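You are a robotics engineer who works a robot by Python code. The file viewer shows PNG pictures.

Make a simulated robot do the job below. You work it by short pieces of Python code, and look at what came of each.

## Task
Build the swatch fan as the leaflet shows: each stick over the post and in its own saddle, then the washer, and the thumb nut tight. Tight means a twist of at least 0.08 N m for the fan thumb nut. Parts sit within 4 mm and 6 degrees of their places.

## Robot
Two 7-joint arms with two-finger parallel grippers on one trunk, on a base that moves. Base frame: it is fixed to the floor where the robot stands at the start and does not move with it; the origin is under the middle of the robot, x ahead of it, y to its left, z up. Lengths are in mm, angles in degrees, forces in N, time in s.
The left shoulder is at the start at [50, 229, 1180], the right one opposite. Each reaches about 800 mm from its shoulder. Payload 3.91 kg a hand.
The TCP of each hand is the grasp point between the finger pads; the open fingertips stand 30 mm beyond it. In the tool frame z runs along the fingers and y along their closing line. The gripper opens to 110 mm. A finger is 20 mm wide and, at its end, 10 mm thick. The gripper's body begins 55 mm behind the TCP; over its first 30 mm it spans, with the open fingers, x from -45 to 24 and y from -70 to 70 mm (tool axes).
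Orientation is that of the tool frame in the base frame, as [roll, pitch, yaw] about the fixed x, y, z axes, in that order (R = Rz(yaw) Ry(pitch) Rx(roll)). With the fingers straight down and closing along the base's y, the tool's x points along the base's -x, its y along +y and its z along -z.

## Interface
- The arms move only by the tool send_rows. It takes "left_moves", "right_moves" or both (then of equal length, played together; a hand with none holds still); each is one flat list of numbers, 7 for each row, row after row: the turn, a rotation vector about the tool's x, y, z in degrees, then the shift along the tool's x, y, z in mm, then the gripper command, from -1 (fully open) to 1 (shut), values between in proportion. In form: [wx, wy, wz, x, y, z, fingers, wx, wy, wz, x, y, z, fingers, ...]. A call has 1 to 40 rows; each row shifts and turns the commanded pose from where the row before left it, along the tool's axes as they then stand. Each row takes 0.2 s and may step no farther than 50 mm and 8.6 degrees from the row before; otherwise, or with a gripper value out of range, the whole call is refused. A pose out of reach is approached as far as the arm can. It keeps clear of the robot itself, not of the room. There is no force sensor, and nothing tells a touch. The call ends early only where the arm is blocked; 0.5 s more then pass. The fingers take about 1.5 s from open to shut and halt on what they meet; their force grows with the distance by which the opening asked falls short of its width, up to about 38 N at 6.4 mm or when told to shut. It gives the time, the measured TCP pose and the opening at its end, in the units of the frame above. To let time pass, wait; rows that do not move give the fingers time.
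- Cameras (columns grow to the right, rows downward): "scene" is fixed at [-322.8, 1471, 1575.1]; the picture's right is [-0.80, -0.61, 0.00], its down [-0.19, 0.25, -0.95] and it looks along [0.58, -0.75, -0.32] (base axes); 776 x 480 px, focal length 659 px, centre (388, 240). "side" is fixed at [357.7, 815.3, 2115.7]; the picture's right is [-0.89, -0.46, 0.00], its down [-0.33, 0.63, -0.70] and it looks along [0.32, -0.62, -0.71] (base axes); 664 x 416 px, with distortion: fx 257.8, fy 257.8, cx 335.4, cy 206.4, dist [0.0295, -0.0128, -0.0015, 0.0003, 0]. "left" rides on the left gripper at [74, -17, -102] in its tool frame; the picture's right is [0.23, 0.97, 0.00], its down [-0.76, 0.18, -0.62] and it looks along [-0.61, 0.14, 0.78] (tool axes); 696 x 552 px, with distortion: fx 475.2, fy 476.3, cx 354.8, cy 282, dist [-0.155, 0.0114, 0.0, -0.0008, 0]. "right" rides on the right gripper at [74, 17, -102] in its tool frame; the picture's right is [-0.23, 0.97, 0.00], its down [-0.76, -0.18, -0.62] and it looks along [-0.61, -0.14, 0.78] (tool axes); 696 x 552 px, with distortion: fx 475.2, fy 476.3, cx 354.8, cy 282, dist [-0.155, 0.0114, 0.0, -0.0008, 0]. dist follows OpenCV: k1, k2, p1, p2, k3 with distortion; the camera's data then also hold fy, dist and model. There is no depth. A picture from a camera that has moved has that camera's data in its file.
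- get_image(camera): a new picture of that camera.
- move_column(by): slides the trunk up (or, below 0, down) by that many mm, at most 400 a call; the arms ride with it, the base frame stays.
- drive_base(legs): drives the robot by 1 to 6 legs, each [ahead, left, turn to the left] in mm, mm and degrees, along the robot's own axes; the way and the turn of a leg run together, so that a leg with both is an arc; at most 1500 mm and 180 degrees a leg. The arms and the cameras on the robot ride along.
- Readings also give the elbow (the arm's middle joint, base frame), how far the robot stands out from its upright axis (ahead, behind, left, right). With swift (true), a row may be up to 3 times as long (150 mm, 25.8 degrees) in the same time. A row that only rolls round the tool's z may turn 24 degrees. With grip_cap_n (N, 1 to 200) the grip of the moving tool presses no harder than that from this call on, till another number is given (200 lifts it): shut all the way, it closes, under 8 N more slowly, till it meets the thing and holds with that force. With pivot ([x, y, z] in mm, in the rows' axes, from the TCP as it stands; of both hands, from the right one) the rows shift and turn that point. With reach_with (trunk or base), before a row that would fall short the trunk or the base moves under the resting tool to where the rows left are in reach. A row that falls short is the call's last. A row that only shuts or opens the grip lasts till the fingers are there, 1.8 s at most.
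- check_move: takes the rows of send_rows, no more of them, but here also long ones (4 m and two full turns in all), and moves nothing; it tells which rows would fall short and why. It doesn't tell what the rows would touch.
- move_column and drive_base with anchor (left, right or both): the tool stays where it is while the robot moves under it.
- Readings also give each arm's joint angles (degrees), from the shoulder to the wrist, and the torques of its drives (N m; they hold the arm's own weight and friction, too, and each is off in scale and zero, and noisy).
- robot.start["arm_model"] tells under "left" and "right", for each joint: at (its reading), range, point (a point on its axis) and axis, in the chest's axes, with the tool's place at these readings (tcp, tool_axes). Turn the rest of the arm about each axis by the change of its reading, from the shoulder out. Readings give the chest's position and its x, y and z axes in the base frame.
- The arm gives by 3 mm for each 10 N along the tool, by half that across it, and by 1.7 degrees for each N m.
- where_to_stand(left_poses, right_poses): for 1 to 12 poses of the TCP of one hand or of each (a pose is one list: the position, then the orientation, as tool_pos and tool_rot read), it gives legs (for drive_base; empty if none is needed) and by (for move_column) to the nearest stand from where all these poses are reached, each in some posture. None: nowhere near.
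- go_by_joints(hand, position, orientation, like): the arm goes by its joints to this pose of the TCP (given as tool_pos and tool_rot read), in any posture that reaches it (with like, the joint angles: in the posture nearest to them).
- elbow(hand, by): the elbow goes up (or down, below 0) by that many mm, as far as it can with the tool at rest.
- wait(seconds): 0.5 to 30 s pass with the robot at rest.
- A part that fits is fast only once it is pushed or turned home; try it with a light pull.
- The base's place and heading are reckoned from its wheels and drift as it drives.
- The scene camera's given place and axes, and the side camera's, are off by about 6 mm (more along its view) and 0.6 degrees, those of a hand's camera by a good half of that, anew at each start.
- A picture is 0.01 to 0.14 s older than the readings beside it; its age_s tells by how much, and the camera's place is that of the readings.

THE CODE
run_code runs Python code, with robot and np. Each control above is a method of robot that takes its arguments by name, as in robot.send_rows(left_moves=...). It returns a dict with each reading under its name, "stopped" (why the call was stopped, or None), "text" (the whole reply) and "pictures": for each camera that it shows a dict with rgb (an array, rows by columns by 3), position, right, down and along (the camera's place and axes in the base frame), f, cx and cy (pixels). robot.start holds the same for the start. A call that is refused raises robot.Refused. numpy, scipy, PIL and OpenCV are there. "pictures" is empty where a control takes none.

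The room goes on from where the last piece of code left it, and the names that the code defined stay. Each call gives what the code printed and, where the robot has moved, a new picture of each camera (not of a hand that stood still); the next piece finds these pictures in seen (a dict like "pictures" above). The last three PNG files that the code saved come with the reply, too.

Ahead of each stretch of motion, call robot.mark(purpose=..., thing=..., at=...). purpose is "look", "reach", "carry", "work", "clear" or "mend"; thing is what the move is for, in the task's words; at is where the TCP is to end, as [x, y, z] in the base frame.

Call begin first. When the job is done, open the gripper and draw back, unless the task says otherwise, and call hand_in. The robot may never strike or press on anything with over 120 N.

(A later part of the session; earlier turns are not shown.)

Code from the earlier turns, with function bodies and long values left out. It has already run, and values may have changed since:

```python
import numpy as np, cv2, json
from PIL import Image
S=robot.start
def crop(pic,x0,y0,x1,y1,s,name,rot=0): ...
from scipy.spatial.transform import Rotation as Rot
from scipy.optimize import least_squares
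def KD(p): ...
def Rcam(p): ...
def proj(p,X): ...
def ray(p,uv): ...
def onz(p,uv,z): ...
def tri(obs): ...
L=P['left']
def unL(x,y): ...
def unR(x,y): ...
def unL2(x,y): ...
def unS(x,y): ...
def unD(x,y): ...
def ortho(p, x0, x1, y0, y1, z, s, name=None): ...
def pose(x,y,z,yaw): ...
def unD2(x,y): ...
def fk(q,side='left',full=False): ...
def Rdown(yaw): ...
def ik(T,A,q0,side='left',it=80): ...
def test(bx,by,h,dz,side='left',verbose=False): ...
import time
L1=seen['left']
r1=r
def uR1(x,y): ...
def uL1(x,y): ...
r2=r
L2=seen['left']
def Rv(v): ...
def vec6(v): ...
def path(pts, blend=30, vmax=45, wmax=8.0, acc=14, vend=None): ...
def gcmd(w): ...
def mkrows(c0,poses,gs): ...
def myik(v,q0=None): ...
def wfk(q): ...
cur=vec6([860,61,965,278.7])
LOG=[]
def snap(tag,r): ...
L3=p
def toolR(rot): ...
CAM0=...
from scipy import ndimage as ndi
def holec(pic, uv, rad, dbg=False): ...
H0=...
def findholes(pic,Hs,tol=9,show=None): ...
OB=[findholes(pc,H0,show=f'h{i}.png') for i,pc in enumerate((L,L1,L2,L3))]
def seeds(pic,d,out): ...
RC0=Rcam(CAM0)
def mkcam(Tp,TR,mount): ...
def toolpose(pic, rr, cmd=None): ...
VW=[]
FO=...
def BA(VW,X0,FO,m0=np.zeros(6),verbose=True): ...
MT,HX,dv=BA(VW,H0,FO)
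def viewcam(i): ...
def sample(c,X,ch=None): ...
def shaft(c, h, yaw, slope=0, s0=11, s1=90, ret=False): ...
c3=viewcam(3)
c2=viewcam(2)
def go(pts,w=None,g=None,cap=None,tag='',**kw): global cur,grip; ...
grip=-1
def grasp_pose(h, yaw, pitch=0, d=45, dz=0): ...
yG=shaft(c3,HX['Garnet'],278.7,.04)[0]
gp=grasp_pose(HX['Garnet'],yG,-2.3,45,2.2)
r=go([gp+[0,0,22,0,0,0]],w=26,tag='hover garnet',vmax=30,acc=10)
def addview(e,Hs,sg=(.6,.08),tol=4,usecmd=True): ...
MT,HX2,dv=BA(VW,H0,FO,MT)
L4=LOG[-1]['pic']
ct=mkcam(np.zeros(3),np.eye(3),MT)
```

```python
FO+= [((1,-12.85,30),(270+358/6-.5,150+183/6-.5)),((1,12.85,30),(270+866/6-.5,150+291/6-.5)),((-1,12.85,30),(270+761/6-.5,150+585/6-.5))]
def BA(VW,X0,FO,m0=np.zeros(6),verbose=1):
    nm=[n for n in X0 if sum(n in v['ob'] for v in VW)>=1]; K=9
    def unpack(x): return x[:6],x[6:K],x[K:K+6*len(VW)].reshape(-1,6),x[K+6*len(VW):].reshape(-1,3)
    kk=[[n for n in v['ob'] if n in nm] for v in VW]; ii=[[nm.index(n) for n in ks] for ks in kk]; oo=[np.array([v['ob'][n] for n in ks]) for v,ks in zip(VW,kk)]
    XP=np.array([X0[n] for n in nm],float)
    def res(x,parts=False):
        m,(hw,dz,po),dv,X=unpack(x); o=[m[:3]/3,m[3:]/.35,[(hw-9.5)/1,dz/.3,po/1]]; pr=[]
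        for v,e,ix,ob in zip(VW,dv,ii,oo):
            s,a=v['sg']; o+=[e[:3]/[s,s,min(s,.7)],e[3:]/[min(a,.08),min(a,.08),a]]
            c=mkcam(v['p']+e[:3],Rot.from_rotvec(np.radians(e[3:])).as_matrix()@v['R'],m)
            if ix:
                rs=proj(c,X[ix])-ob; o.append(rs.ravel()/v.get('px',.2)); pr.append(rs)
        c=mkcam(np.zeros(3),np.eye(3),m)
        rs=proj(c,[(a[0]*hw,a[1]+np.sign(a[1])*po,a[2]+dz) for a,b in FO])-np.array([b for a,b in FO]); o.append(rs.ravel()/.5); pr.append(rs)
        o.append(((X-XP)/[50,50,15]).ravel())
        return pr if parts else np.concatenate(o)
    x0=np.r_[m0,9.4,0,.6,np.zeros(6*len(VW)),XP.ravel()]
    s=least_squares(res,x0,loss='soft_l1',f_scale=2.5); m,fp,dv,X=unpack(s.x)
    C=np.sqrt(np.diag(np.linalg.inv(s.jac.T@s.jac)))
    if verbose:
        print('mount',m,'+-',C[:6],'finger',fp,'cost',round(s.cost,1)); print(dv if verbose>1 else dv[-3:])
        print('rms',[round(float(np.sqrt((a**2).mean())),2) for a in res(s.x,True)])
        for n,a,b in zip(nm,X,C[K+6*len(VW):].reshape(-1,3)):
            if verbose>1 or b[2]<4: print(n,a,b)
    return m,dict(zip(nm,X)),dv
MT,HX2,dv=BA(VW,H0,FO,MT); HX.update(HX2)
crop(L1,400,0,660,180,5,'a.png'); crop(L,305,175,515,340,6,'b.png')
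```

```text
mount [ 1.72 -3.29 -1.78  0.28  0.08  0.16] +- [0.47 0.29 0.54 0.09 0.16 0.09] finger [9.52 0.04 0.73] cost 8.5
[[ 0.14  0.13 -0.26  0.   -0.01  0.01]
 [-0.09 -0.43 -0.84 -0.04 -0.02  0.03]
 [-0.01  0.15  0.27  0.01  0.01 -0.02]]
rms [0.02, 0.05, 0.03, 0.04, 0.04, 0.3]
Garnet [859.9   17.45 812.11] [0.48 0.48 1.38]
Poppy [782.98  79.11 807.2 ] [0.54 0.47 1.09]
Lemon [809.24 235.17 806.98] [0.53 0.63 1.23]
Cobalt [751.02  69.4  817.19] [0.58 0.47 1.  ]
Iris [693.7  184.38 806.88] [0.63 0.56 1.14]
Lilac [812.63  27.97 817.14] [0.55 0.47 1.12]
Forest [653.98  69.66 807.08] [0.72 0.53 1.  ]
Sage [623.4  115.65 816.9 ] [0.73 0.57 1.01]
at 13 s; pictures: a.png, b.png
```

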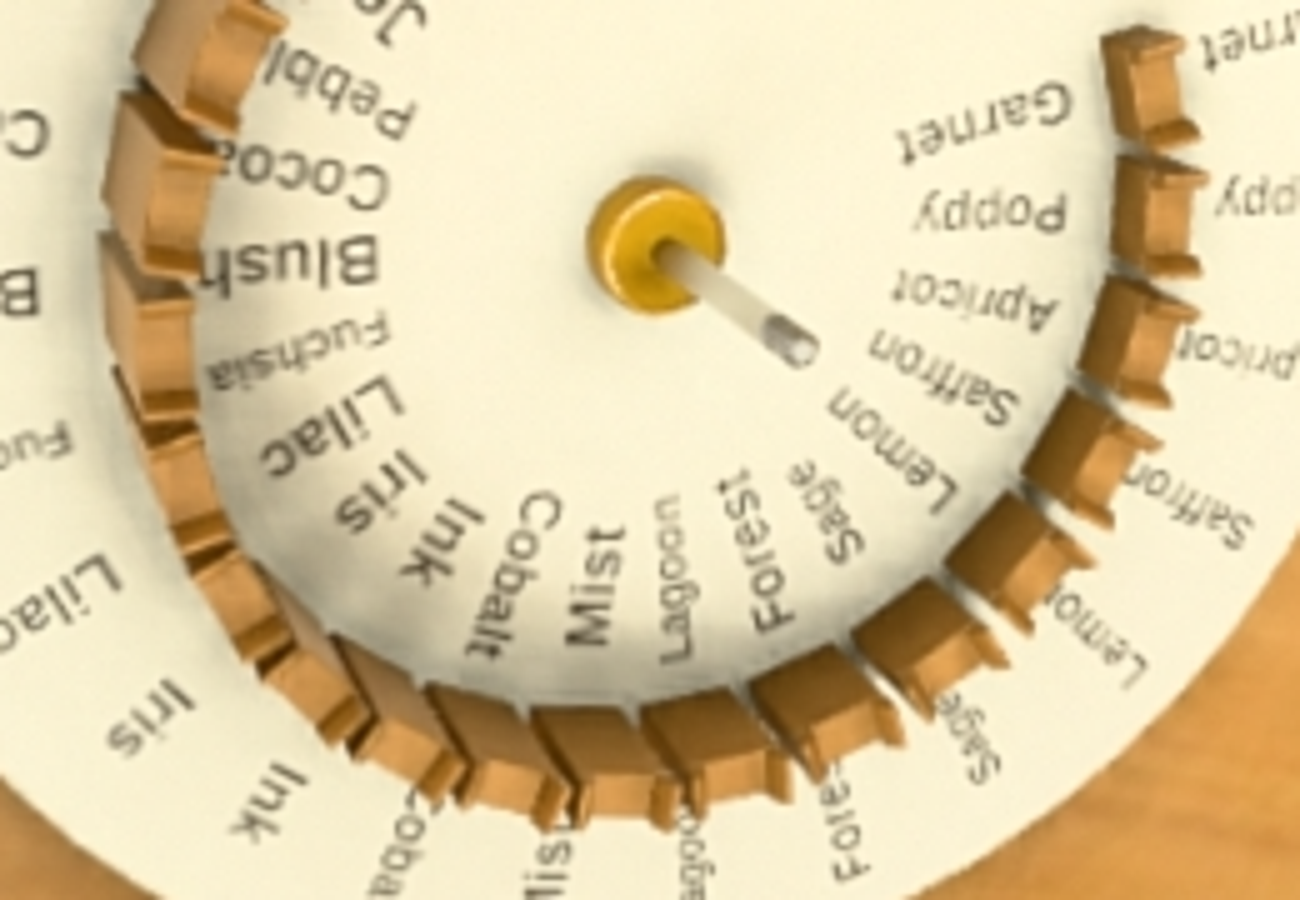

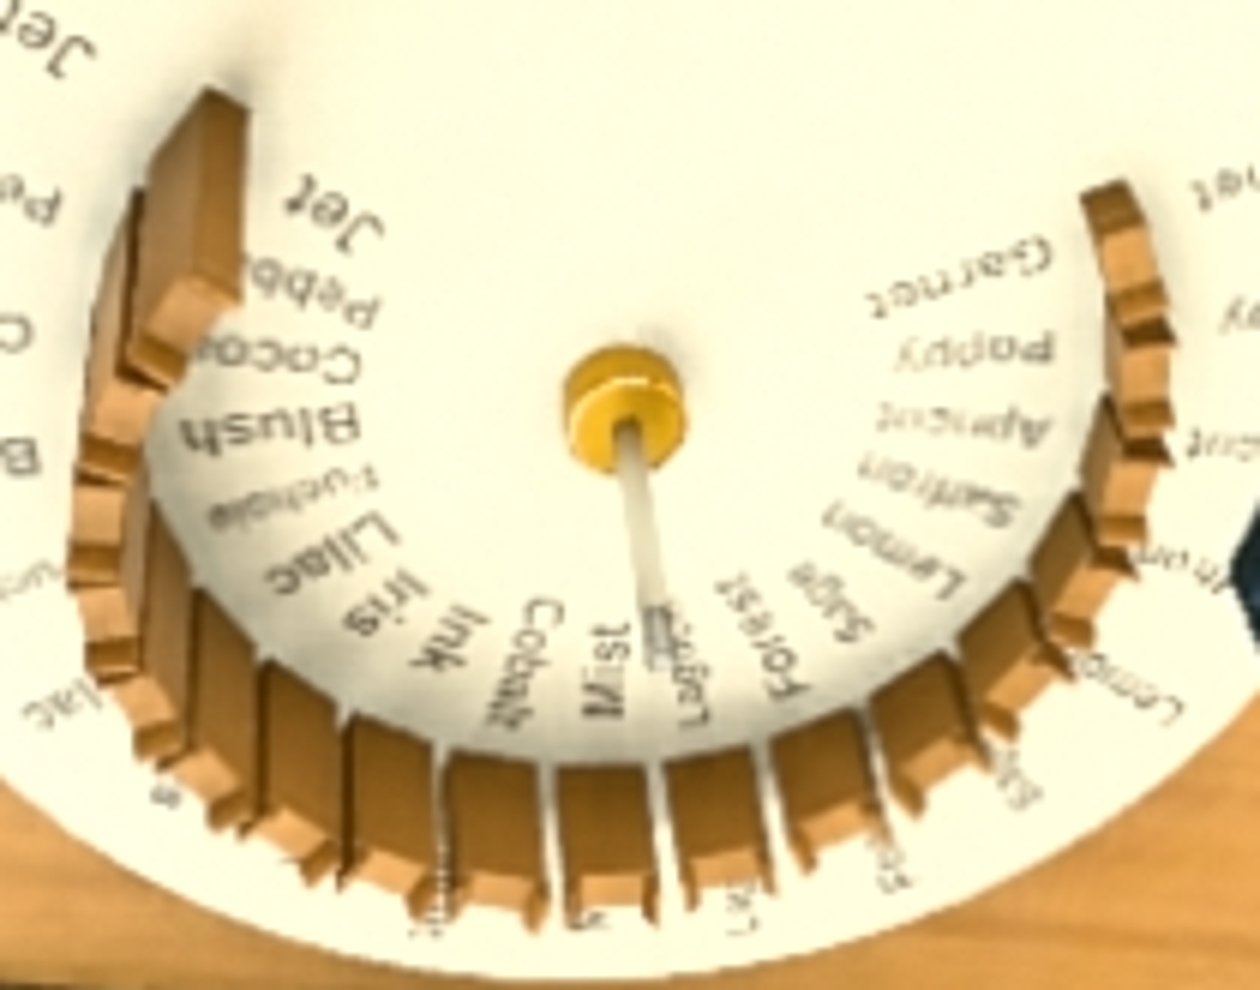

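```python
c0=viewcam(0);c1=viewcam(1)
f1=np.array([(1157,88),(1167,222),(1155,350),(1110,468),(1042,573),(955,660),(850,730),(730,775),(615,793),(505,782),(400,748),(310,688),(235,598),(185,485),(165,355),(180,210),(222,65)])/5+[400,0]-.5
f0=np.array([(1128,255),(1145,372),(1130,488),(1090,595),(1022,685),(935,765),(835,825),(727,867),(615,890),(497,888),(387,870),(285,835),(200,775),(138,705),(102,615),(98,520),(122,418),(185,315)])/6+[305,175]-.5
e1=np.array([(800,352),(663,252)])/5+[400,0]-.5; e0=np.array([(660,655),(626,430)])/6+[305,175]-.5
def jig(x):
    cx,cy,h0,t,a0,da,Rr,zt=x[:8]; i=np.arange(18); a=np.radians(a0-da*i)
    return np.c_[cx+Rr*np.cos(a),cy+Rr*np.sin(a),h0+t*i],np.array([[cx,cy,zt],[cx,cy,h0]])
def res(x):
    F,E=jig(x); d=np.r_[x[8:10],0]
    return np.r_[(proj(c1,F[:17])-f1).ravel(),(proj(c0,F+d)-f0).ravel(),2*(proj(c1,E)-e1).ravel(),2*(proj(c0,E+d)-e0).ravel(),x[8:10]/1.5]
s=least_squares(res,[546,493,830,2.7,127,14.2,80,892,0,0]); print(s.x,np.sqrt((s.fun**2).mean())); JG=s.x.copy()
print(np.sqrt(np.diag(np.linalg.inv(s.jac.T@s.jac)))*0.6)
```

```text
[552.93 492.11 825.33   2.42 126.25  13.98  81.79 883.25  -0.05  -0.24] 0.5734096565109786
[0.22 0.68 1.73 0.04 0.16 0.02 0.39 1.48 0.88 0.24]
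at 13 s; pictures: none, as the robot has not moved
```

```python
c4=viewcam(4); print(shaft(c4,HX['Garnet'],276.4,.04))
gp=grasp_pose(HX['Garnet'],276.4,-2.3,45,2.8); gp[:3]-= (VW[4]['p']+dv[4][:3]-cur[:3])*0.7; print(gp)
r=go([gp],tag='down garnet',vmax=12,acc=5)
def setgrip(w=None,g=None,cap=None,tag='grip'):
    global grip
    grip=gcmd(w) if w is not None else g
    a=dict(left_moves=[0,0,0,0,0,0,float(grip)])
    if cap: a['grip_cap_n']=cap
    r=robot.send_rows(**a); snap(tag,r); print(tag,'t',r['clock'],'w',r['left_width'],'err',LOG[-1]['pos']-cur[:3],r['stopped']); return r
r=setgrip(g=1,cap=12)
crop(LOG[-2]['pic'],270,20,480,330,3.5,'a.png');crop(LOG[-1]['pic'],270,20,480,330,3.5,'b.png')
```

```text
(np.float64(276.3679471171587), np.float64(0.07736449256135039), np.float64(8.94361641516371), 55)
[854.25  62.9  837.41 276.4   -2.3    0.  ]
down garnet t 14.3 rows 4 cmd [854.25  62.9  837.41 276.4   -2.3    0.  ] err [-0.65  0.4  -1.21] [ 0.1   0.01 -0.1 ] w 25.7 q [69, 42, -82, 57, 82, -76, 134] chest 1179.9
grip t 15.9 w 7.8 err [-0.65  0.3  -1.11] None
at 16 s; pictures: scene, left, side, a.png, b.png
```

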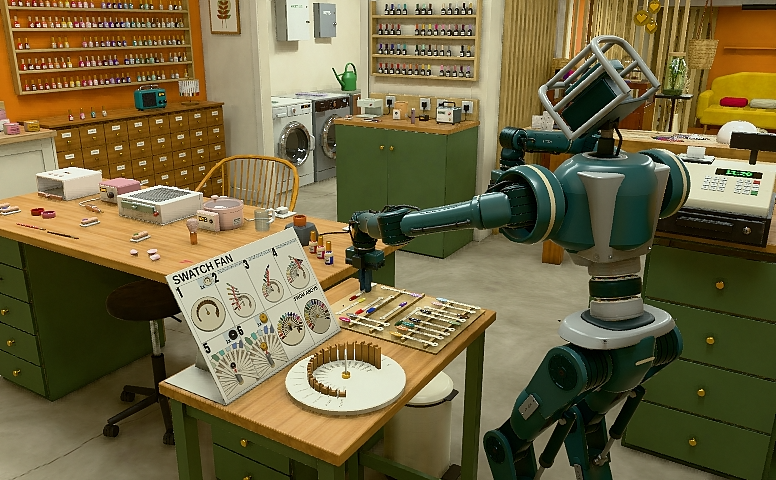

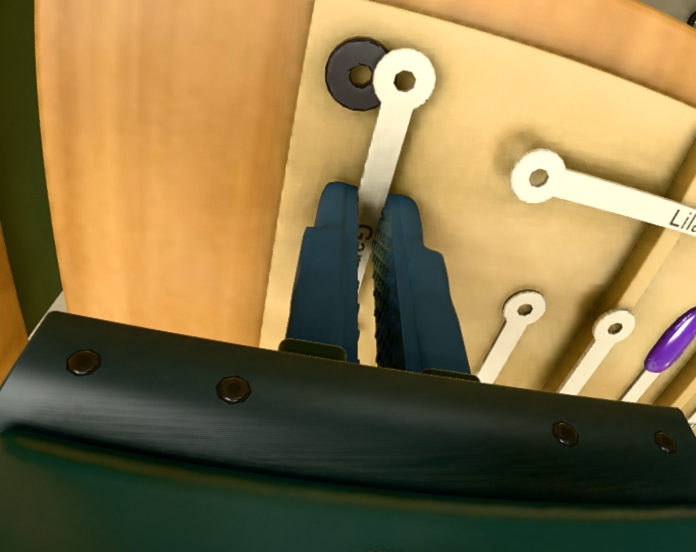

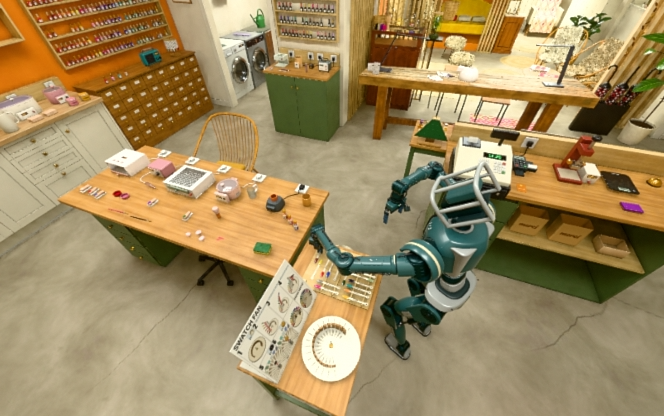

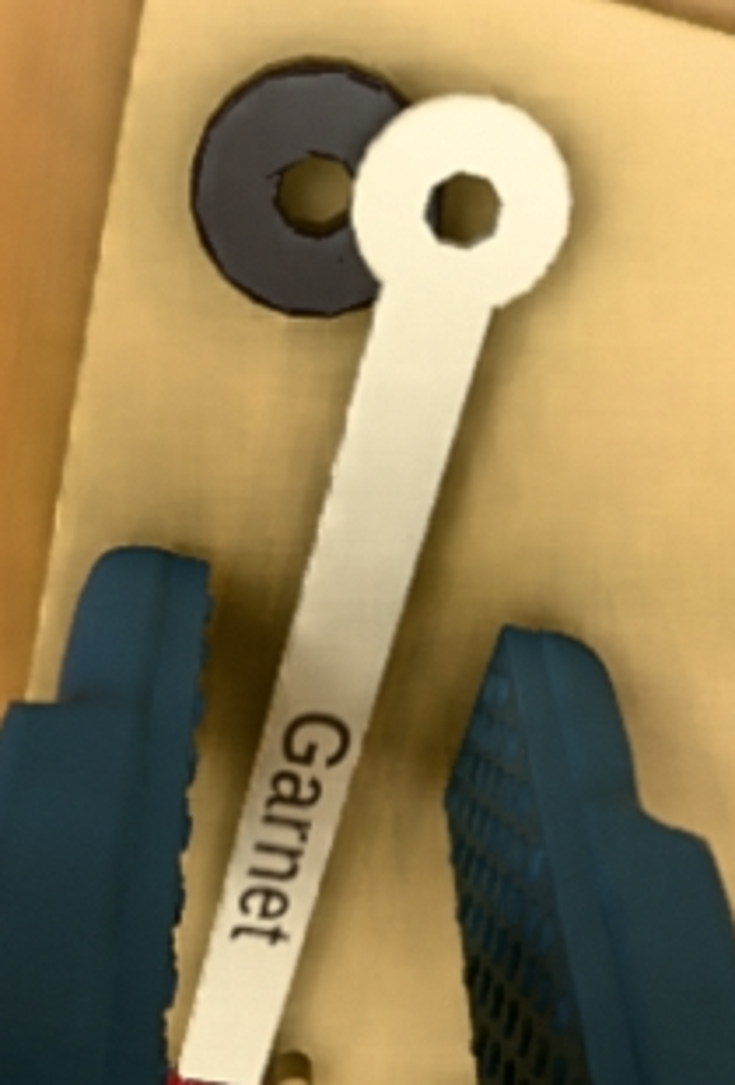

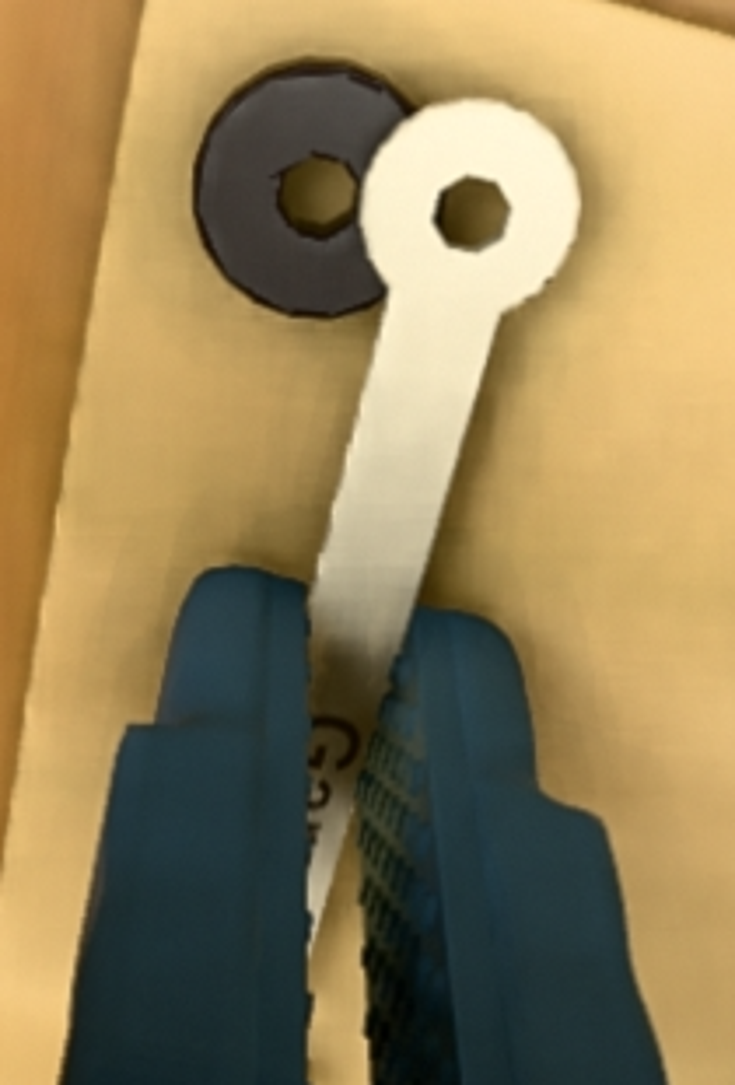

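```python
addview(LOG[-2],HX)
MT,HX2,dv=BA(VW,H0,FO,MT); HX.update(HX2)
def tcam(pic=None):
    c=mkcam(np.zeros(3),np.eye(3),MT)
    if pic is not None: c['rgb']=pic['rgb']
    return c
vv=VW[-1]; print('hole in tool before closing',(Rot.from_rotvec(np.radians(dv[-1][3:])).as_matrix()@vv['R']).T@(HX['Garnet']-vv['p']-dv[-1][:3]))
hg=holec(LOG[-1]['pic'],np.array([405,80.]),31); print(hg,onz(tcam(),hg,27.0))
POST=np.array([552.9,492.1,883.3]); A0=126.25; DA=14.0
def yaw_of(i): return A0+180-DA*i
def check(pts,g=None,**kw):
    ps=path([cur]+pts,**kw); c=robot.check_move(left_moves=mkrows(cur,ps[:40],grip)); print(len(ps),c['text']); return c
hv=grasp_pose(POST+[22,-8,32],yaw_of(0),0,45,3); print(hv)
pts=[cur+[0,0,75,0,2.3,0],[700,270,950,292],hv]
check(pts,blend=[45,100])
```

```text
{'Garnet': [401.8, 79.6], 'Poppy': [524.7, 309.4], 'Cobalt': [614.8, 328.2], 'Lilac': [538.5, 177.5]}
mount [ 1.76 -3.27 -1.76  0.29  0.07  0.16] +- [0.45 0.28 0.53 0.09 0.15 0.09] finger [9.53 0.04 0.73] cost 8.8
[[-0.07 -0.51 -0.82 -0.04 -0.02  0.03]
 [ 0.    0.09  0.33  0.01  0.01 -0.02]
 [-0.02  0.14 -0.07  0.01  0.01 -0.01]]
rms [0.02, 0.05, 0.03, 0.04, 0.04, 0.03, 0.3]
Garnet [859.93  17.38 812.27] [0.4  0.41 1.19]
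Poppy [783.04  79.03 807.29] [0.47 0.43 0.91]
Lemon [809.28 235.07 807.09] [0.48 0.58 1.04]
Cobalt [751.07  69.31 817.27] [0.51 0.42 0.84]
Iris [693.76 184.29 806.96] [0.56 0.53 0.96]
Lilac [812.68  27.89 817.29] [0.48 0.41 0.93]
Forest [654.05  69.58 807.15] [0.63 0.49 0.85]
Sage [623.46 115.58 816.96] [0.65 0.54 0.86]
hole in tool before closing [45.2  -0.86 26.29]
[404.15  80.68] [[44.9  -0.06 27.  ]]
[548.29 520.39 942.3  306.25   0.     0.  ]
16 every row is in reach
at 16 s; pictures: scene, side
```

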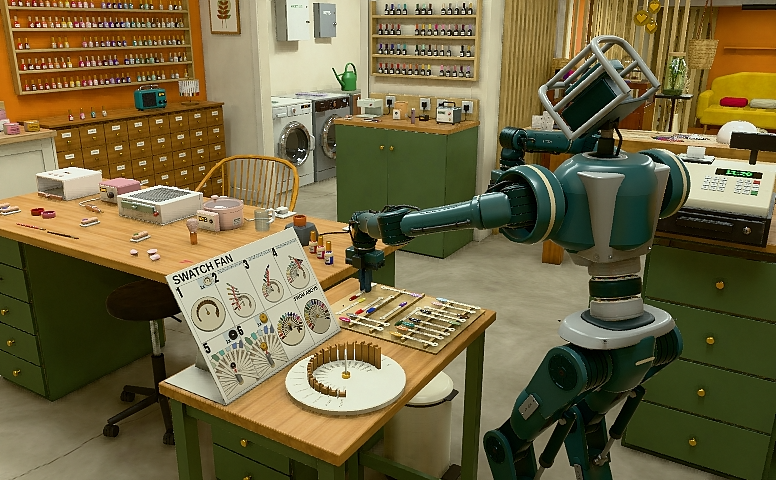

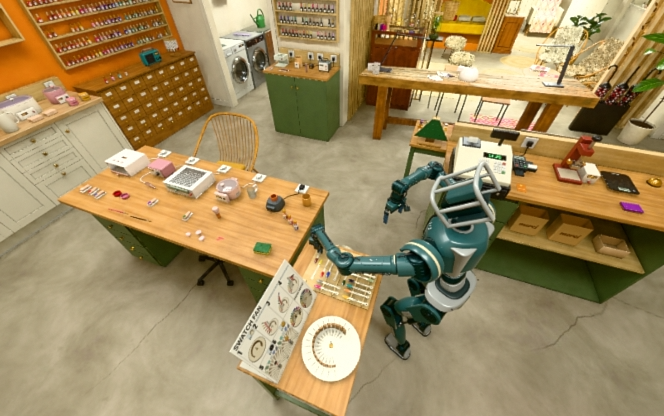

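```python
robot.mark(purpose='carry',thing='Garnet stick',at=grasp_pose([POST[0],POST[1],826.5],yaw_of(0),0,45,3.5)[:3].tolist())
r=go(pts,blend=[45,100],tag='jig0 a')
p=LOG[-1]['pic']; print(holec(p,hg,31))
crop(p,330,20,560,200,5,'a.png')
```

```text
jig0 a t 19.5 rows 16 cmd [548.29 520.39 942.3  306.25   0.     0.  ] err [-0.39  0.41 -0.4 ] [ 0.04  0.28 -0.25] w 7.8 q [73, 127, -95, 95, 99, -71, 115] chest 1178.7
[404.67  80.72]
at 20 s; pictures: scene, left, side, a.png
```

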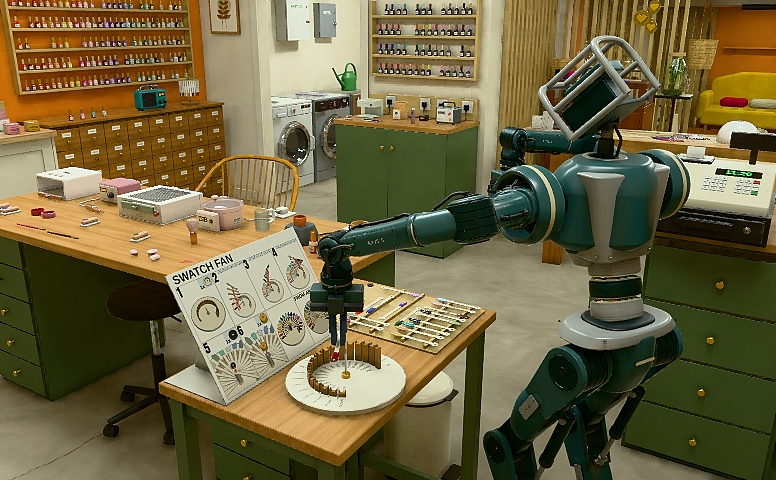

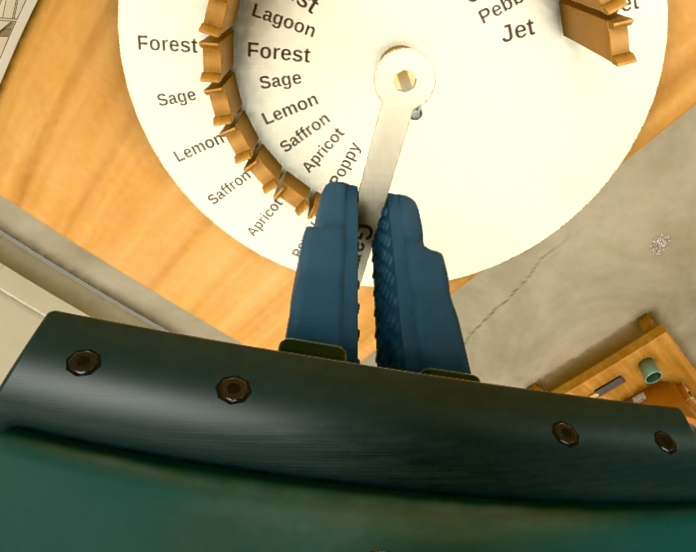

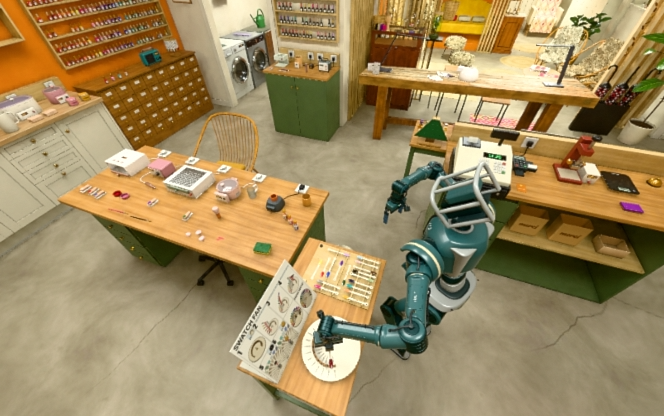

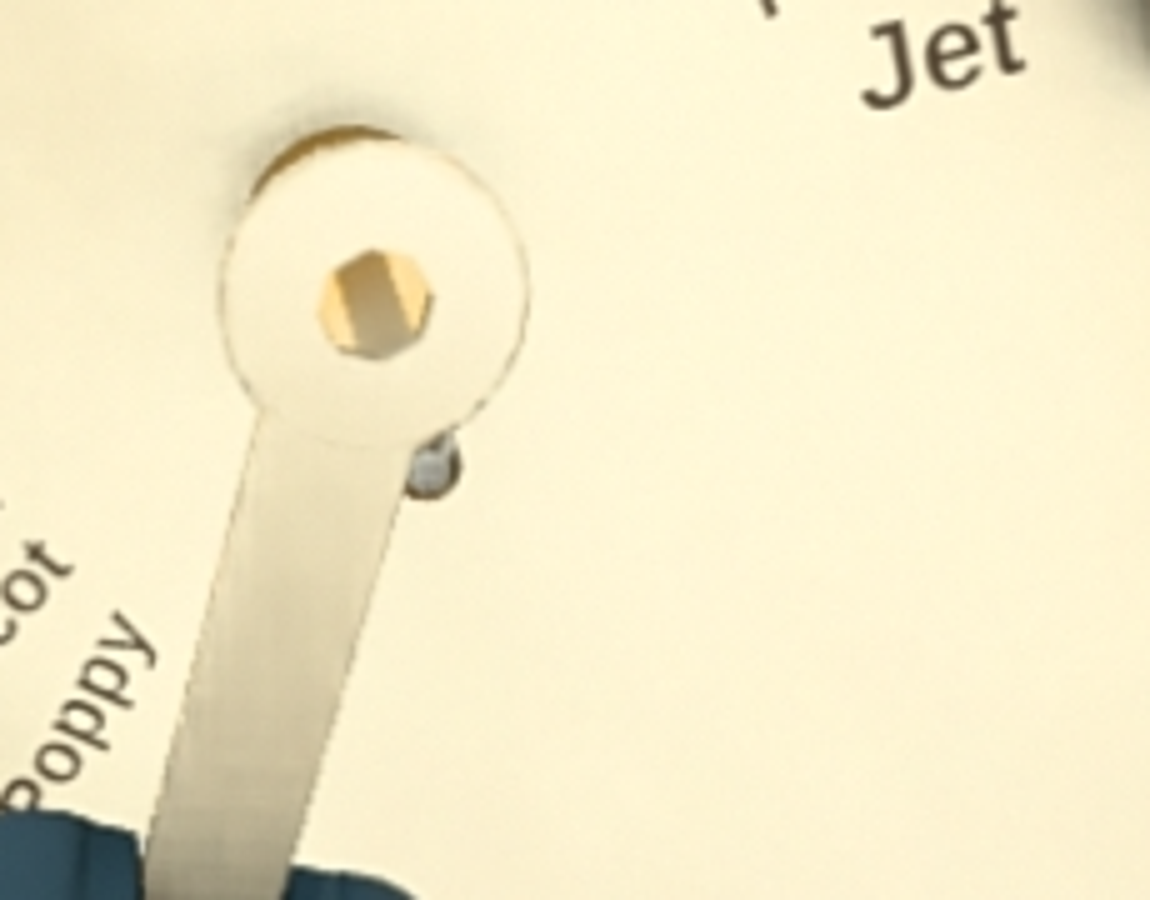

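```python
def wcam(e,usecmd=True):
    Tp,TR=toolpose(e['pic'],{'left_tool_rot':e['rot'],'left_tool_pos':e['pos']},e['cmd'] if usecmd else None)
    c=mkcam(Tp,TR,MT); c['rgb']=e['pic']['rgb']; return c,Tp,TR
c5,Tp,TR=wcam(LOG[-1]); print(Tp-cur[:3])
tip5=np.array([330+430/5-.5,20+468/5-.5]); print(onz(c5,tip5,883.3))
print(tri([(c5,tip5),(c1,e1[0]),(c0,e0[0])]))
def drawjig(c,x,name,s=2,box=(0,0,696,400)):
    F,E=jig(x); im=cv2.resize(c['rgb'],None,fx=s,fy=s,interpolation=cv2.INTER_CUBIC)
    for uv in proj(c,np.r_[F,E]):
        if abs(uv).max()<3000: cv2.drawMarker(im,tuple(int(round(s*(a+.5)-.5)) for a in uv),(255,0,0),cv2.MARKER_CROSS,7,1)
    Image.fromarray(im[box[1]*s:box[3]*s,box[0]*s:box[2]*s]).save(name)
drawjig(c5,JG,'a.png',3,(180,0,660,240))
```

```text
[-0.73  0.44  0.36]
[[553.87 491.68 883.3 ]]
(array([553.39, 492.23, 882.25]), [array([-0.73,  1.  ]), array([-0.79, -0.45]), array([0.1 , 0.31])])
at 20 s; pictures: a.png
```

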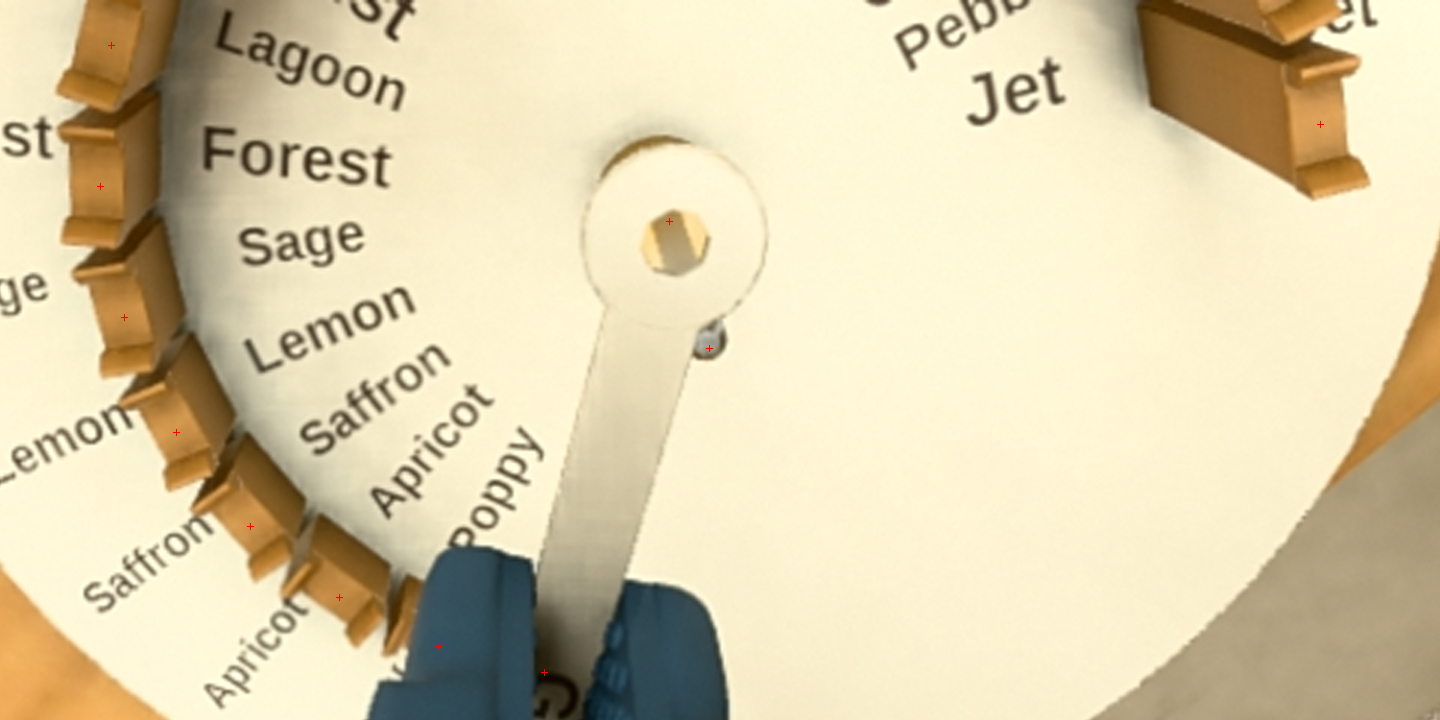

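```python
hh=onz(tcam(),holec(p,hg,31),26.4)[0]; print(hh)
def pose_for(hh,X,yaw,pitch=0,roll=0):
    v=vec6([0,0,0,yaw,pitch,roll]); v[:3]=np.array(X)-Rv(v)@hh; return v
PC=np.array([554.3,491.4,883.0])
r=go([pose_for(hh,PC+[0,0,6.5],yaw_of(0))],tag='jig0 b',vmax=15,acc=6)
p=LOG[-1]['pic']; crop(p,360,36,450,126,10,'a.png')
print((proj(tcam(),[hh,hh+[0,0,6.5]])+.5-[360,36])*10)
```

```text
[45.06 -0.02 26.4 ]
jig0 b t 20.6 rows 4 cmd [527.64 527.73 915.9  306.25   0.     0.  ] err [-0.24  0.37  0.  ] [ 0.04  0.28 -0.25] w 7.8 q [74, 128, -101, 95, 98, -67, 113] chest 1178.7
[[451.66 452.19]
 [432.01 390.67]]
at 21 s; pictures: scene, left, side, a.png
```

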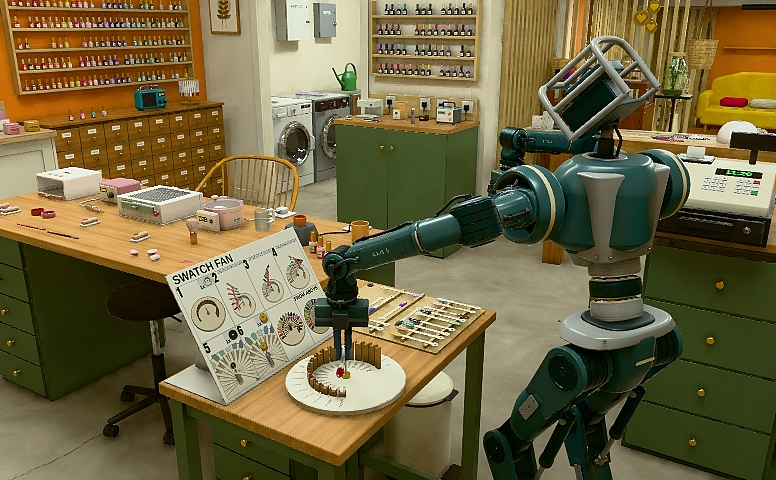

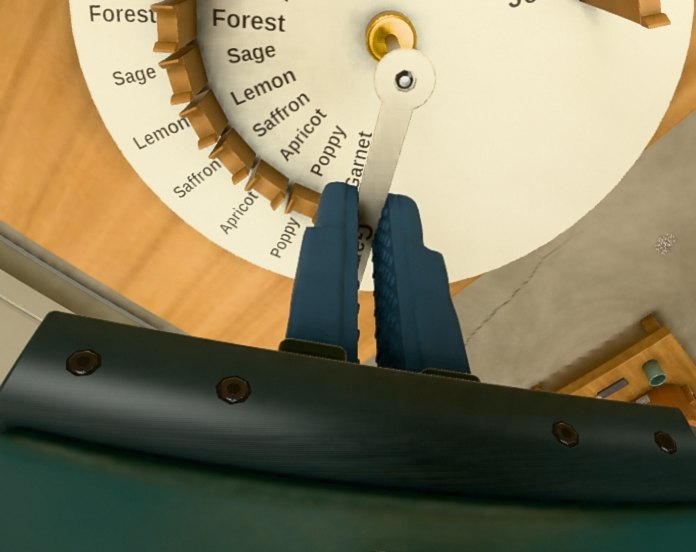

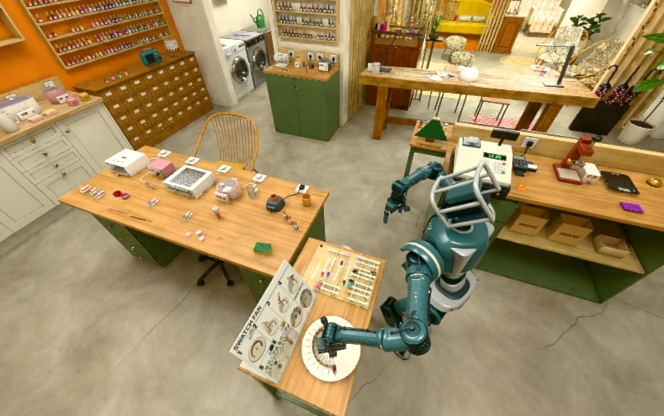

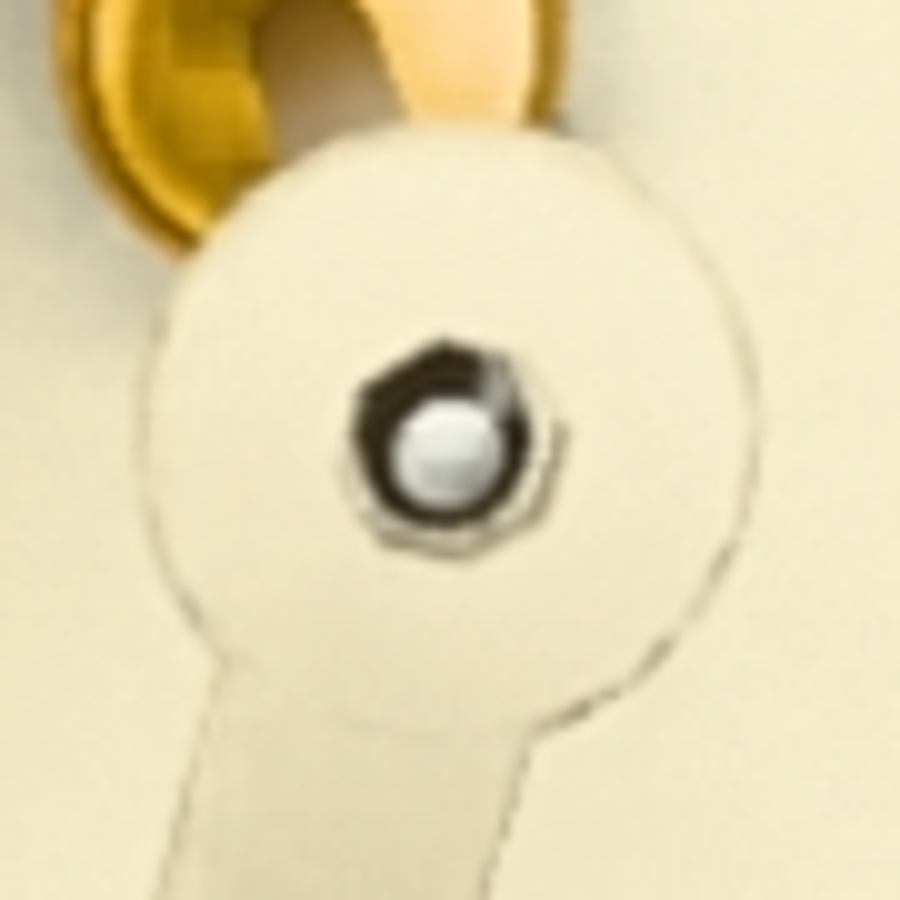

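```python
ZD=815.3; JC=np.array([553.2,492.0])
def patchgrid(i,rc,hr,ht,res=0.25):
    a=np.radians(A0-DA*i); er=np.array([np.cos(a),np.sin(a),0]); et=np.array([-np.sin(a),np.cos(a),0])
    C=np.r_[JC,ZD]+rc*er; u=np.arange(-hr,hr+1e-6,res); v=np.arange(-ht,ht+1e-6,res)
    return C+u[None,:,None]*er+v[::-1][:,None,None]*et,C,er,et
c6,Tp6,TR6=wcam(LOG[-1])
rows=[]
for c in (c0,c1,c5,c6):
    rows.append(np.vstack([sample(c,patchgrid(i,82,45,6)[0]).clip(0,255).astype(np.uint8) for i in range(18)]))
Image.fromarray(np.hstack(rows)).save('a.png')
```

```text
at 21 s; pictures: a.png
```

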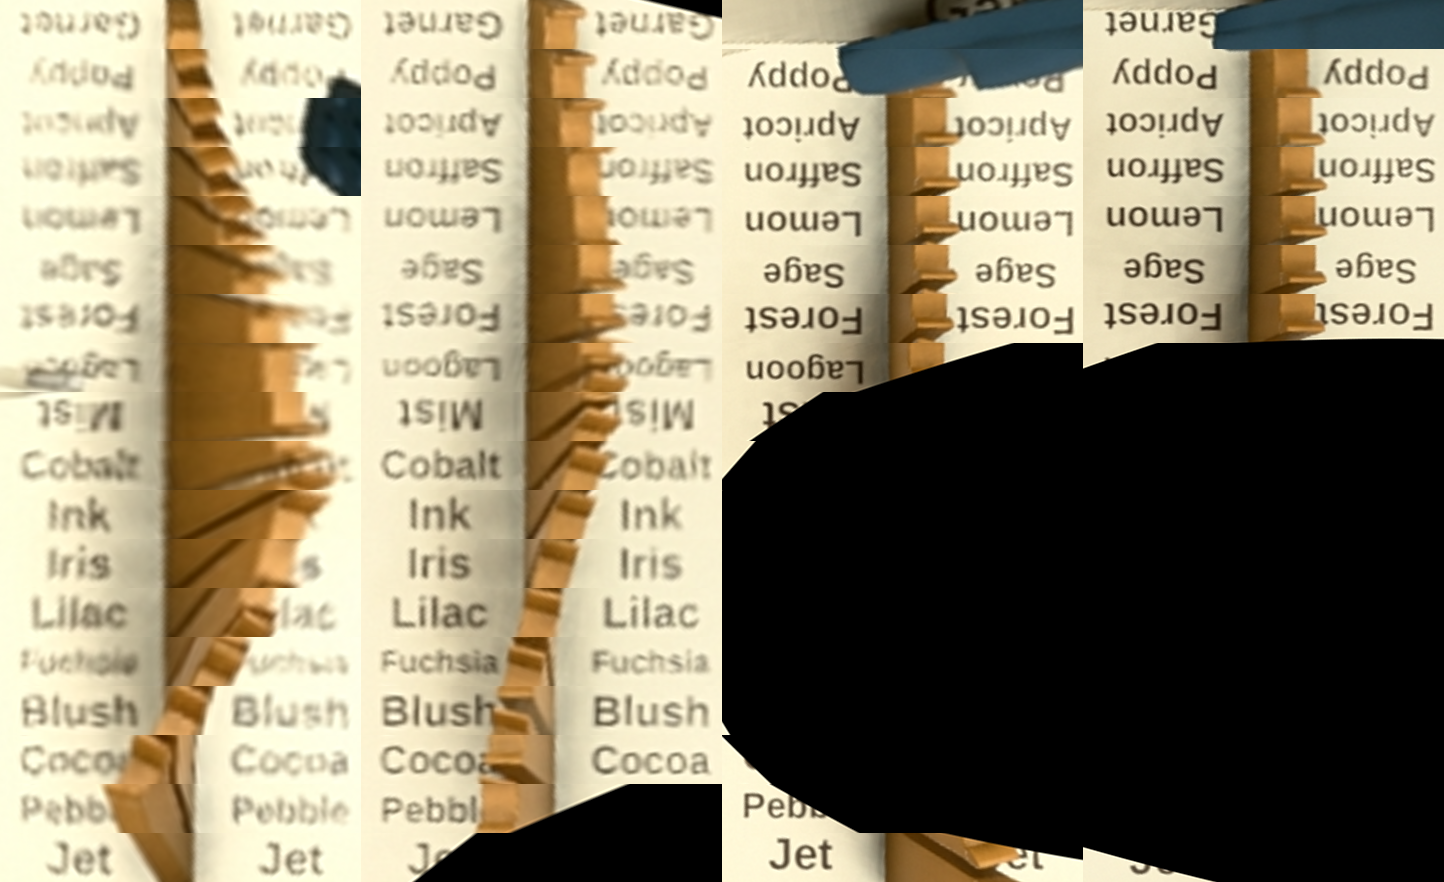

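```python
def hp(im):
    g=im.mean(2).astype(np.float32); bg=cv2.GaussianBlur(cv2.dilate(g,np.ones((9,9),np.uint8)),(0,0),4)
    return cv2.GaussianBlur(1-g/np.maximum(bg,1),(0,0),1.2)
TP={}
for i in range(18):
    c,rc=(c5,57) if i in (2,3,4,5,6,7,17) else ((c6,57) if i==1 else ((c1,110) if i in(14,15,16) else (c1,57)))
    full=hp(sample(c,patchgrid(i,rc,20,7)[0]))   # 57 x 161
    for k,o in enumerate((-7,7)):
        x=80+o*4; TP[i,k]=full[28-18:28+19,x-32:x+33].copy()
def labels(c,srch=2.5,thr=0.8):
    out={}
    for (i,k),T in TP.items():
        for ring,rc in (('i',57),('o',110)):
            X,C,er,et=patchgrid(i,rc+(-7,7)[k],8+srch,4.5+srch)
            cc=(X[[0,0,-1,-1],[0,-1,0,-1]]-c['position'])@Rcam(c).T
            if (cc[:,2]<30).any() or (np.hypot(cc[:,0],cc[:,1])/cc[:,2]>1.15).any(): continue
            n=int(srch*4); uv=proj(c,X[[n,n,-1-n,-1-n],[n,-1-n,n,-1-n]])
            if uv.min()<1 or uv[:,0].max()>694 or uv[:,1].max()>400: continue
            im=sample(c,X); m=cv2.matchTemplate(hp(im),T,cv2.TM_CCOEFF_NORMED)
            y,x=np.unravel_index(m.argmax(),m.shape)
            if m[y,x]<thr or y in(0,m.shape[0]-1) or x in(0,m.shape[1]-1): continue
            sub=cv2.GaussianBlur(im[y:y+37,x:x+65],(0,0),2); ratio=sub[...,2]/np.maximum(sub[...,0],1); md=np.median(ratio)
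            if (abs(ratio-md)>0.22).mean()>0.004: continue
            dx=x+0.5*(m[y,x-1]-m[y,x+1])/(m[y,x-1]-2*m[y,x]+m[y,x+1])-n; dy=y+0.5*(m[y-1,x]-m[y+1,x])/(m[y-1,x]-2*m[y,x]+m[y+1,x])-n
            out['%s%d_%d'%(ring,i,k)]=proj(c,C+er*dx/4-et*dy/4)[0]
    return out
LX={'%s%d_%d'%(ring,i,k):patchgrid(i,rc+(-7,7)[k],1,1)[1] for (i,k) in TP for ring,rc in (('i',57),('o',110))}
for c in (c0,c1,c5,c6): o=labels(c); print(len(o),list(o))
def tipc(pic,uv,rad=5.8):
    # centre of the post's bright flat top inside its dark chamfer
    uv=np.array(uv,float); g=pic['rgb'].astype(np.float32).mean(2)
    for it in range(4):
        a=np.radians(np.arange(0,360,10)); rr=np.arange(rad*.45,rad*1.5,.1)
        mx=uv[0]+np.cos(a)[:,None]*rr; my=uv[1]+np.sin(a)[:,None]*rr
        pr=cv2.remap(g,mx.astype(np.float32),my.astype(np.float32),cv2.INTER_CUBIC); d=-np.gradient(ndi.gaussian_filter1d(pr,3,axis=1),axis=1)
        k=d.argmax(1); w=d.max(1); ok=(k>1)&(k<len(rr)-2)&(w>0.3*np.percentile(w,80))
        pts=np.c_[mx[np.arange(36),k],my[np.arange(36),k]][ok]
        s=least_squares(lambda x:np.r_[np.hypot(*(pts-x[:2]).T)-x[2],(x[2]-rad)*.5],[*uv,rad],loss='cauchy',f_scale=.25); uv=s.x[:2]
    return uv,s.x[2],int((abs(s.fun)<.4).sum())
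t5=tipc(c5,tip5,4.4); t6=tipc(c6,(404.2,80.8),5.6); print(t5,t6)
```

```text
40 ['i0_0', 'o0_0', 'i0_1', 'o0_1', 'i1_0', 'o1_0', 'i1_1', 'i2_1', 'i3_0', 'i3_1', 'i4_0', 'i4_1', 'i5_0', 'i5_1', 'i6_0', 'i6_1', 'i8_0', 'i8_1', 'i9_0', 'i9_1', 'i10_0', 'i10_1', 'i11_0', 'i11_1', 'i12_0', 'i12_1', 'o12_1', 'i13_0', 'i13_1', 'o13_1', 'i14_0', 'o14_0', 'i14_1', 'o14_1', 'i15_0', 'o15_0', 'o15_1', 'i17_0', 'o17_0', 'o17_1']
52 ['i0_0', 'i0_1', 'i1_0', 'o1_0', 'i1_1', 'o1_1', 'i2_0', 'i2_1', 'o2_1', 'i3_0', 'i3_1', 'o3_1', 'i4_0', 'i4_1', 'o4_1', 'i5_0', 'i5_1', 'o5_1', 'i6_0', 'i6_1', 'o6_1', 'i7_0', 'i7_1', 'o7_1', 'i8_0', 'i8_1', 'o8_1', 'i9_0', 'i9_1', 'o9_1', 'i10_0', 'o10_0', 'i10_1', 'o10_1', 'i11_0', 'o11_0', 'i11_1', 'o11_1', 'i12_0', 'o12_0', 'i12_1', 'o12_1', 'i13_0', 'o13_0', 'i13_1', 'o13_1', 'i14_0', 'o14_0', 'o14_1', 'i15_0', 'o15_0', 'o15_1']
21 ['i1_0', 'i2_0', 'i2_1', 'o2_1', 'i3_0', 'i3_1', 'o3_1', 'i4_0', 'i4_1', 'o4_1', 'i5_0', 'o5_0', 'i5_1', 'o5_1', 'i6_0', 'o6_0', 'i6_1', 'o6_1', 'i7_0', 'i17_0', 'i17_1']
19 ['i0_0', 'i1_0', 'o1_0', 'i1_1', 'o1_1', 'i2_0', 'o2_0', 'i2_1', 'o2_1', 'i3_0', 'i3_1', 'o3_1', 'i4_0', 'i4_1', 'o4_1', 'i5_0', 'i5_1', 'o5_1', 'i6_0']
(array([415.79, 113.63]), np.float64(3.7443376882746895), 23) (array([404.31,  80.89]), np.float64(5.457745613750744), 36)
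at 21 s; pictures: none, as the robot has not moved
```

```python
VW[0]['ob'].update(labels(c0)); VW[1]['ob'].update(labels(c1)); VW[0]['px']=.3; VW[1]['px']=.25
t1=tipc(c1,e1[0],2.3); print(t1,e1[0]); VW[1]['ob']['tip']=t1[0]
def addjig(e,tip=None,sg=(.6,.08)):
    c,Tp,TR=wcam(e); ob=labels(c)
    if tip is not None: ob['tip']=np.array(tip)
    VW.append(dict(p=Tp,R=TR,ob=ob,sg=sg,pic=e['pic'],e=e)); return len(ob)
addjig(LOG[-2],t5[0]); addjig(LOG[-1],t6[0])
X0=dict(H0); X0.update(HX); X0.update(LX); X0['tip']=POST
def BA(VW,X0,FO,m0=np.zeros(6),verbose=1):
    nm=[n for n in X0 if sum(n in v['ob'] for v in VW)>=1]; K=10
    lab=np.array([n[0] in 'io' and '_' in n for n in nm])
    def unpack(x): return x[:6],x[6:K],x[K:K+6*len(VW)].reshape(-1,6),x[K+6*len(VW):].reshape(-1,3)
    kk=[[n for n in v['ob'] if n in nm] for v in VW]; ii=[[nm.index(n) for n in ks] for ks in kk]; oo=[np.array([v['ob'][n] for n in ks]) for v,ks in zip(VW,kk)]
    XP=np.array([X0[n] for n in nm],float)
    def res(x,parts=False):
        m,(hw,dz,po,zd),dv,X=unpack(x); o=[m[:3]/3,m[3:]/.35,[(hw-9.5)/1,dz/.3,po/1,(zd-815)/20]]; pr=[]
        for v,e,ix,ob in zip(VW,dv,ii,oo):
            s,a=v['sg']; o+=[e[:3]/[s,s,min(s,.7)],e[3:]/[min(a,.08),min(a,.08),a]]
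            c=mkcam(v['p']+e[:3],Rot.from_rotvec(np.radians(e[3:])).as_matrix()@v['R'],m)
            if ix:
                rs=proj(c,X[ix])-ob; o.append(rs.ravel()/v.get('px',.2)); pr.append(rs)
        c=mkcam(np.zeros(3),np.eye(3),m)
        rs=proj(c,[(a[0]*hw,a[1]+np.sign(a[1])*po,a[2]+dz) for a,b in FO])-np.array([b for a,b in FO]); o.append(rs.ravel()/.5); pr.append(rs)
        o.append(((X-XP)/[50,50,15]).ravel()); o.append((X[lab,2]-zd)/.05)
        return pr if parts else np.concatenate(o)
    x0=np.r_[m0,9.4,0,.6,XP[lab,2].mean() if lab.any() else 815,np.zeros(6*len(VW)),XP.ravel()]
    s=least_squares(res,x0,loss='soft_l1',f_scale=2.5,x_scale='jac',max_nfev=25); m,fp,dv,X=unpack(s.x)
    C=np.sqrt(np.diag(np.linalg.inv(s.jac.T@s.jac)))
    if verbose:
        print('mount',m,'+-',C[:6],'finger,zd',fp,'cost',round(s.cost,1))
        print('rms',[round(float(np.sqrt((a**2).mean())),2) for a in res(s.x,True)])
        for v,e in zip(VW,dv):
            if 'e' in v and 'cmd' in v['e']: print(v['e']['tag'],'true-cmd',v['p']+e[:3]-v['e']['cmd'][:3],Rot.from_matrix(Rot.from_rotvec(np.radians(e[3:])).as_matrix()@v['R']@Rv(v['e']['cmd']).T).as_rotvec(degrees=True))
        for n,a,b,l in zip(nm,X,C[K+6*len(VW):].reshape(-1,3),lab):
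            if b[2]<4 and not l: print(n,a,b)
    return m,dict(zip(nm,X)),dv
t=time.time(); MT,XX,dv=BA(VW,X0,FO,MT); print(time.time()-t)
def viewpose(i): v=VW[i]; return v['p']+dv[i][:3],Rot.from_rotvec(np.radians(dv[i][3:])).as_matrix()@v['R']
Tp,TR=viewpose(-1); print('tip in tool',TR.T@(XX['tip']-Tp),'hole',onz(tcam(),holec(LOG[-2]['pic'],hg,31),26.4))
```

```text
(array([559.91,  69.59]), np.float64(1.992183237344006), 35) [559.5  69.9]
mount [ 1.92 -3.37 -1.76  0.24  0.01  0.18] +- [0.29 0.22 0.47 0.06 0.07 0.07] finger,zd [  9.53   0.     0.75 814.82] cost 13.1
rms [0.06, 0.04, 0.03, 0.04, 0.04, 0.03, 0.04, 0.03, 0.3]
hover garnet true-cmd [0.77 0.46 0.2 ] [ 0.09  0.07 -0.15]
down garnet true-cmd [-0.25  0.37 -0.56] [ 0.1   0.01 -0.09]
jig0 a true-cmd [-1.23  0.76  0.43] [-0.09  0.19 -0.21]
jig0 b true-cmd [0.58 0.02 0.02] [ 0.08  0.17 -0.21]
Garnet [859.99  17.4  812.63] [0.37 0.4  0.8 ]
Poppy [783.14  79.06 807.59] [0.35 0.37 0.64]
Lemon [809.4  235.03 807.49] [0.36 0.39 0.7 ]
Cobalt [751.17  69.35 817.55] [0.36 0.37 0.62]
Iris [693.89 184.3  807.37] [0.35 0.38 0.68]
Lilac [812.78  27.92 817.57] [0.38 0.38 0.68]
Forest [654.2   69.67 807.5 ] [0.39 0.4  0.64]
Sage [623.59 115.64 817.35] [0.4  0.41 0.65]
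tip [553.15 492.   883.59] [0.44 0.44 0.83]
11.119453191757202
tip in tool [43.67  0.83 32.2 ] hole [[45.08 -0.01 26.4 ]]
at 21 s; pictures: none, as the robot has not moved
```

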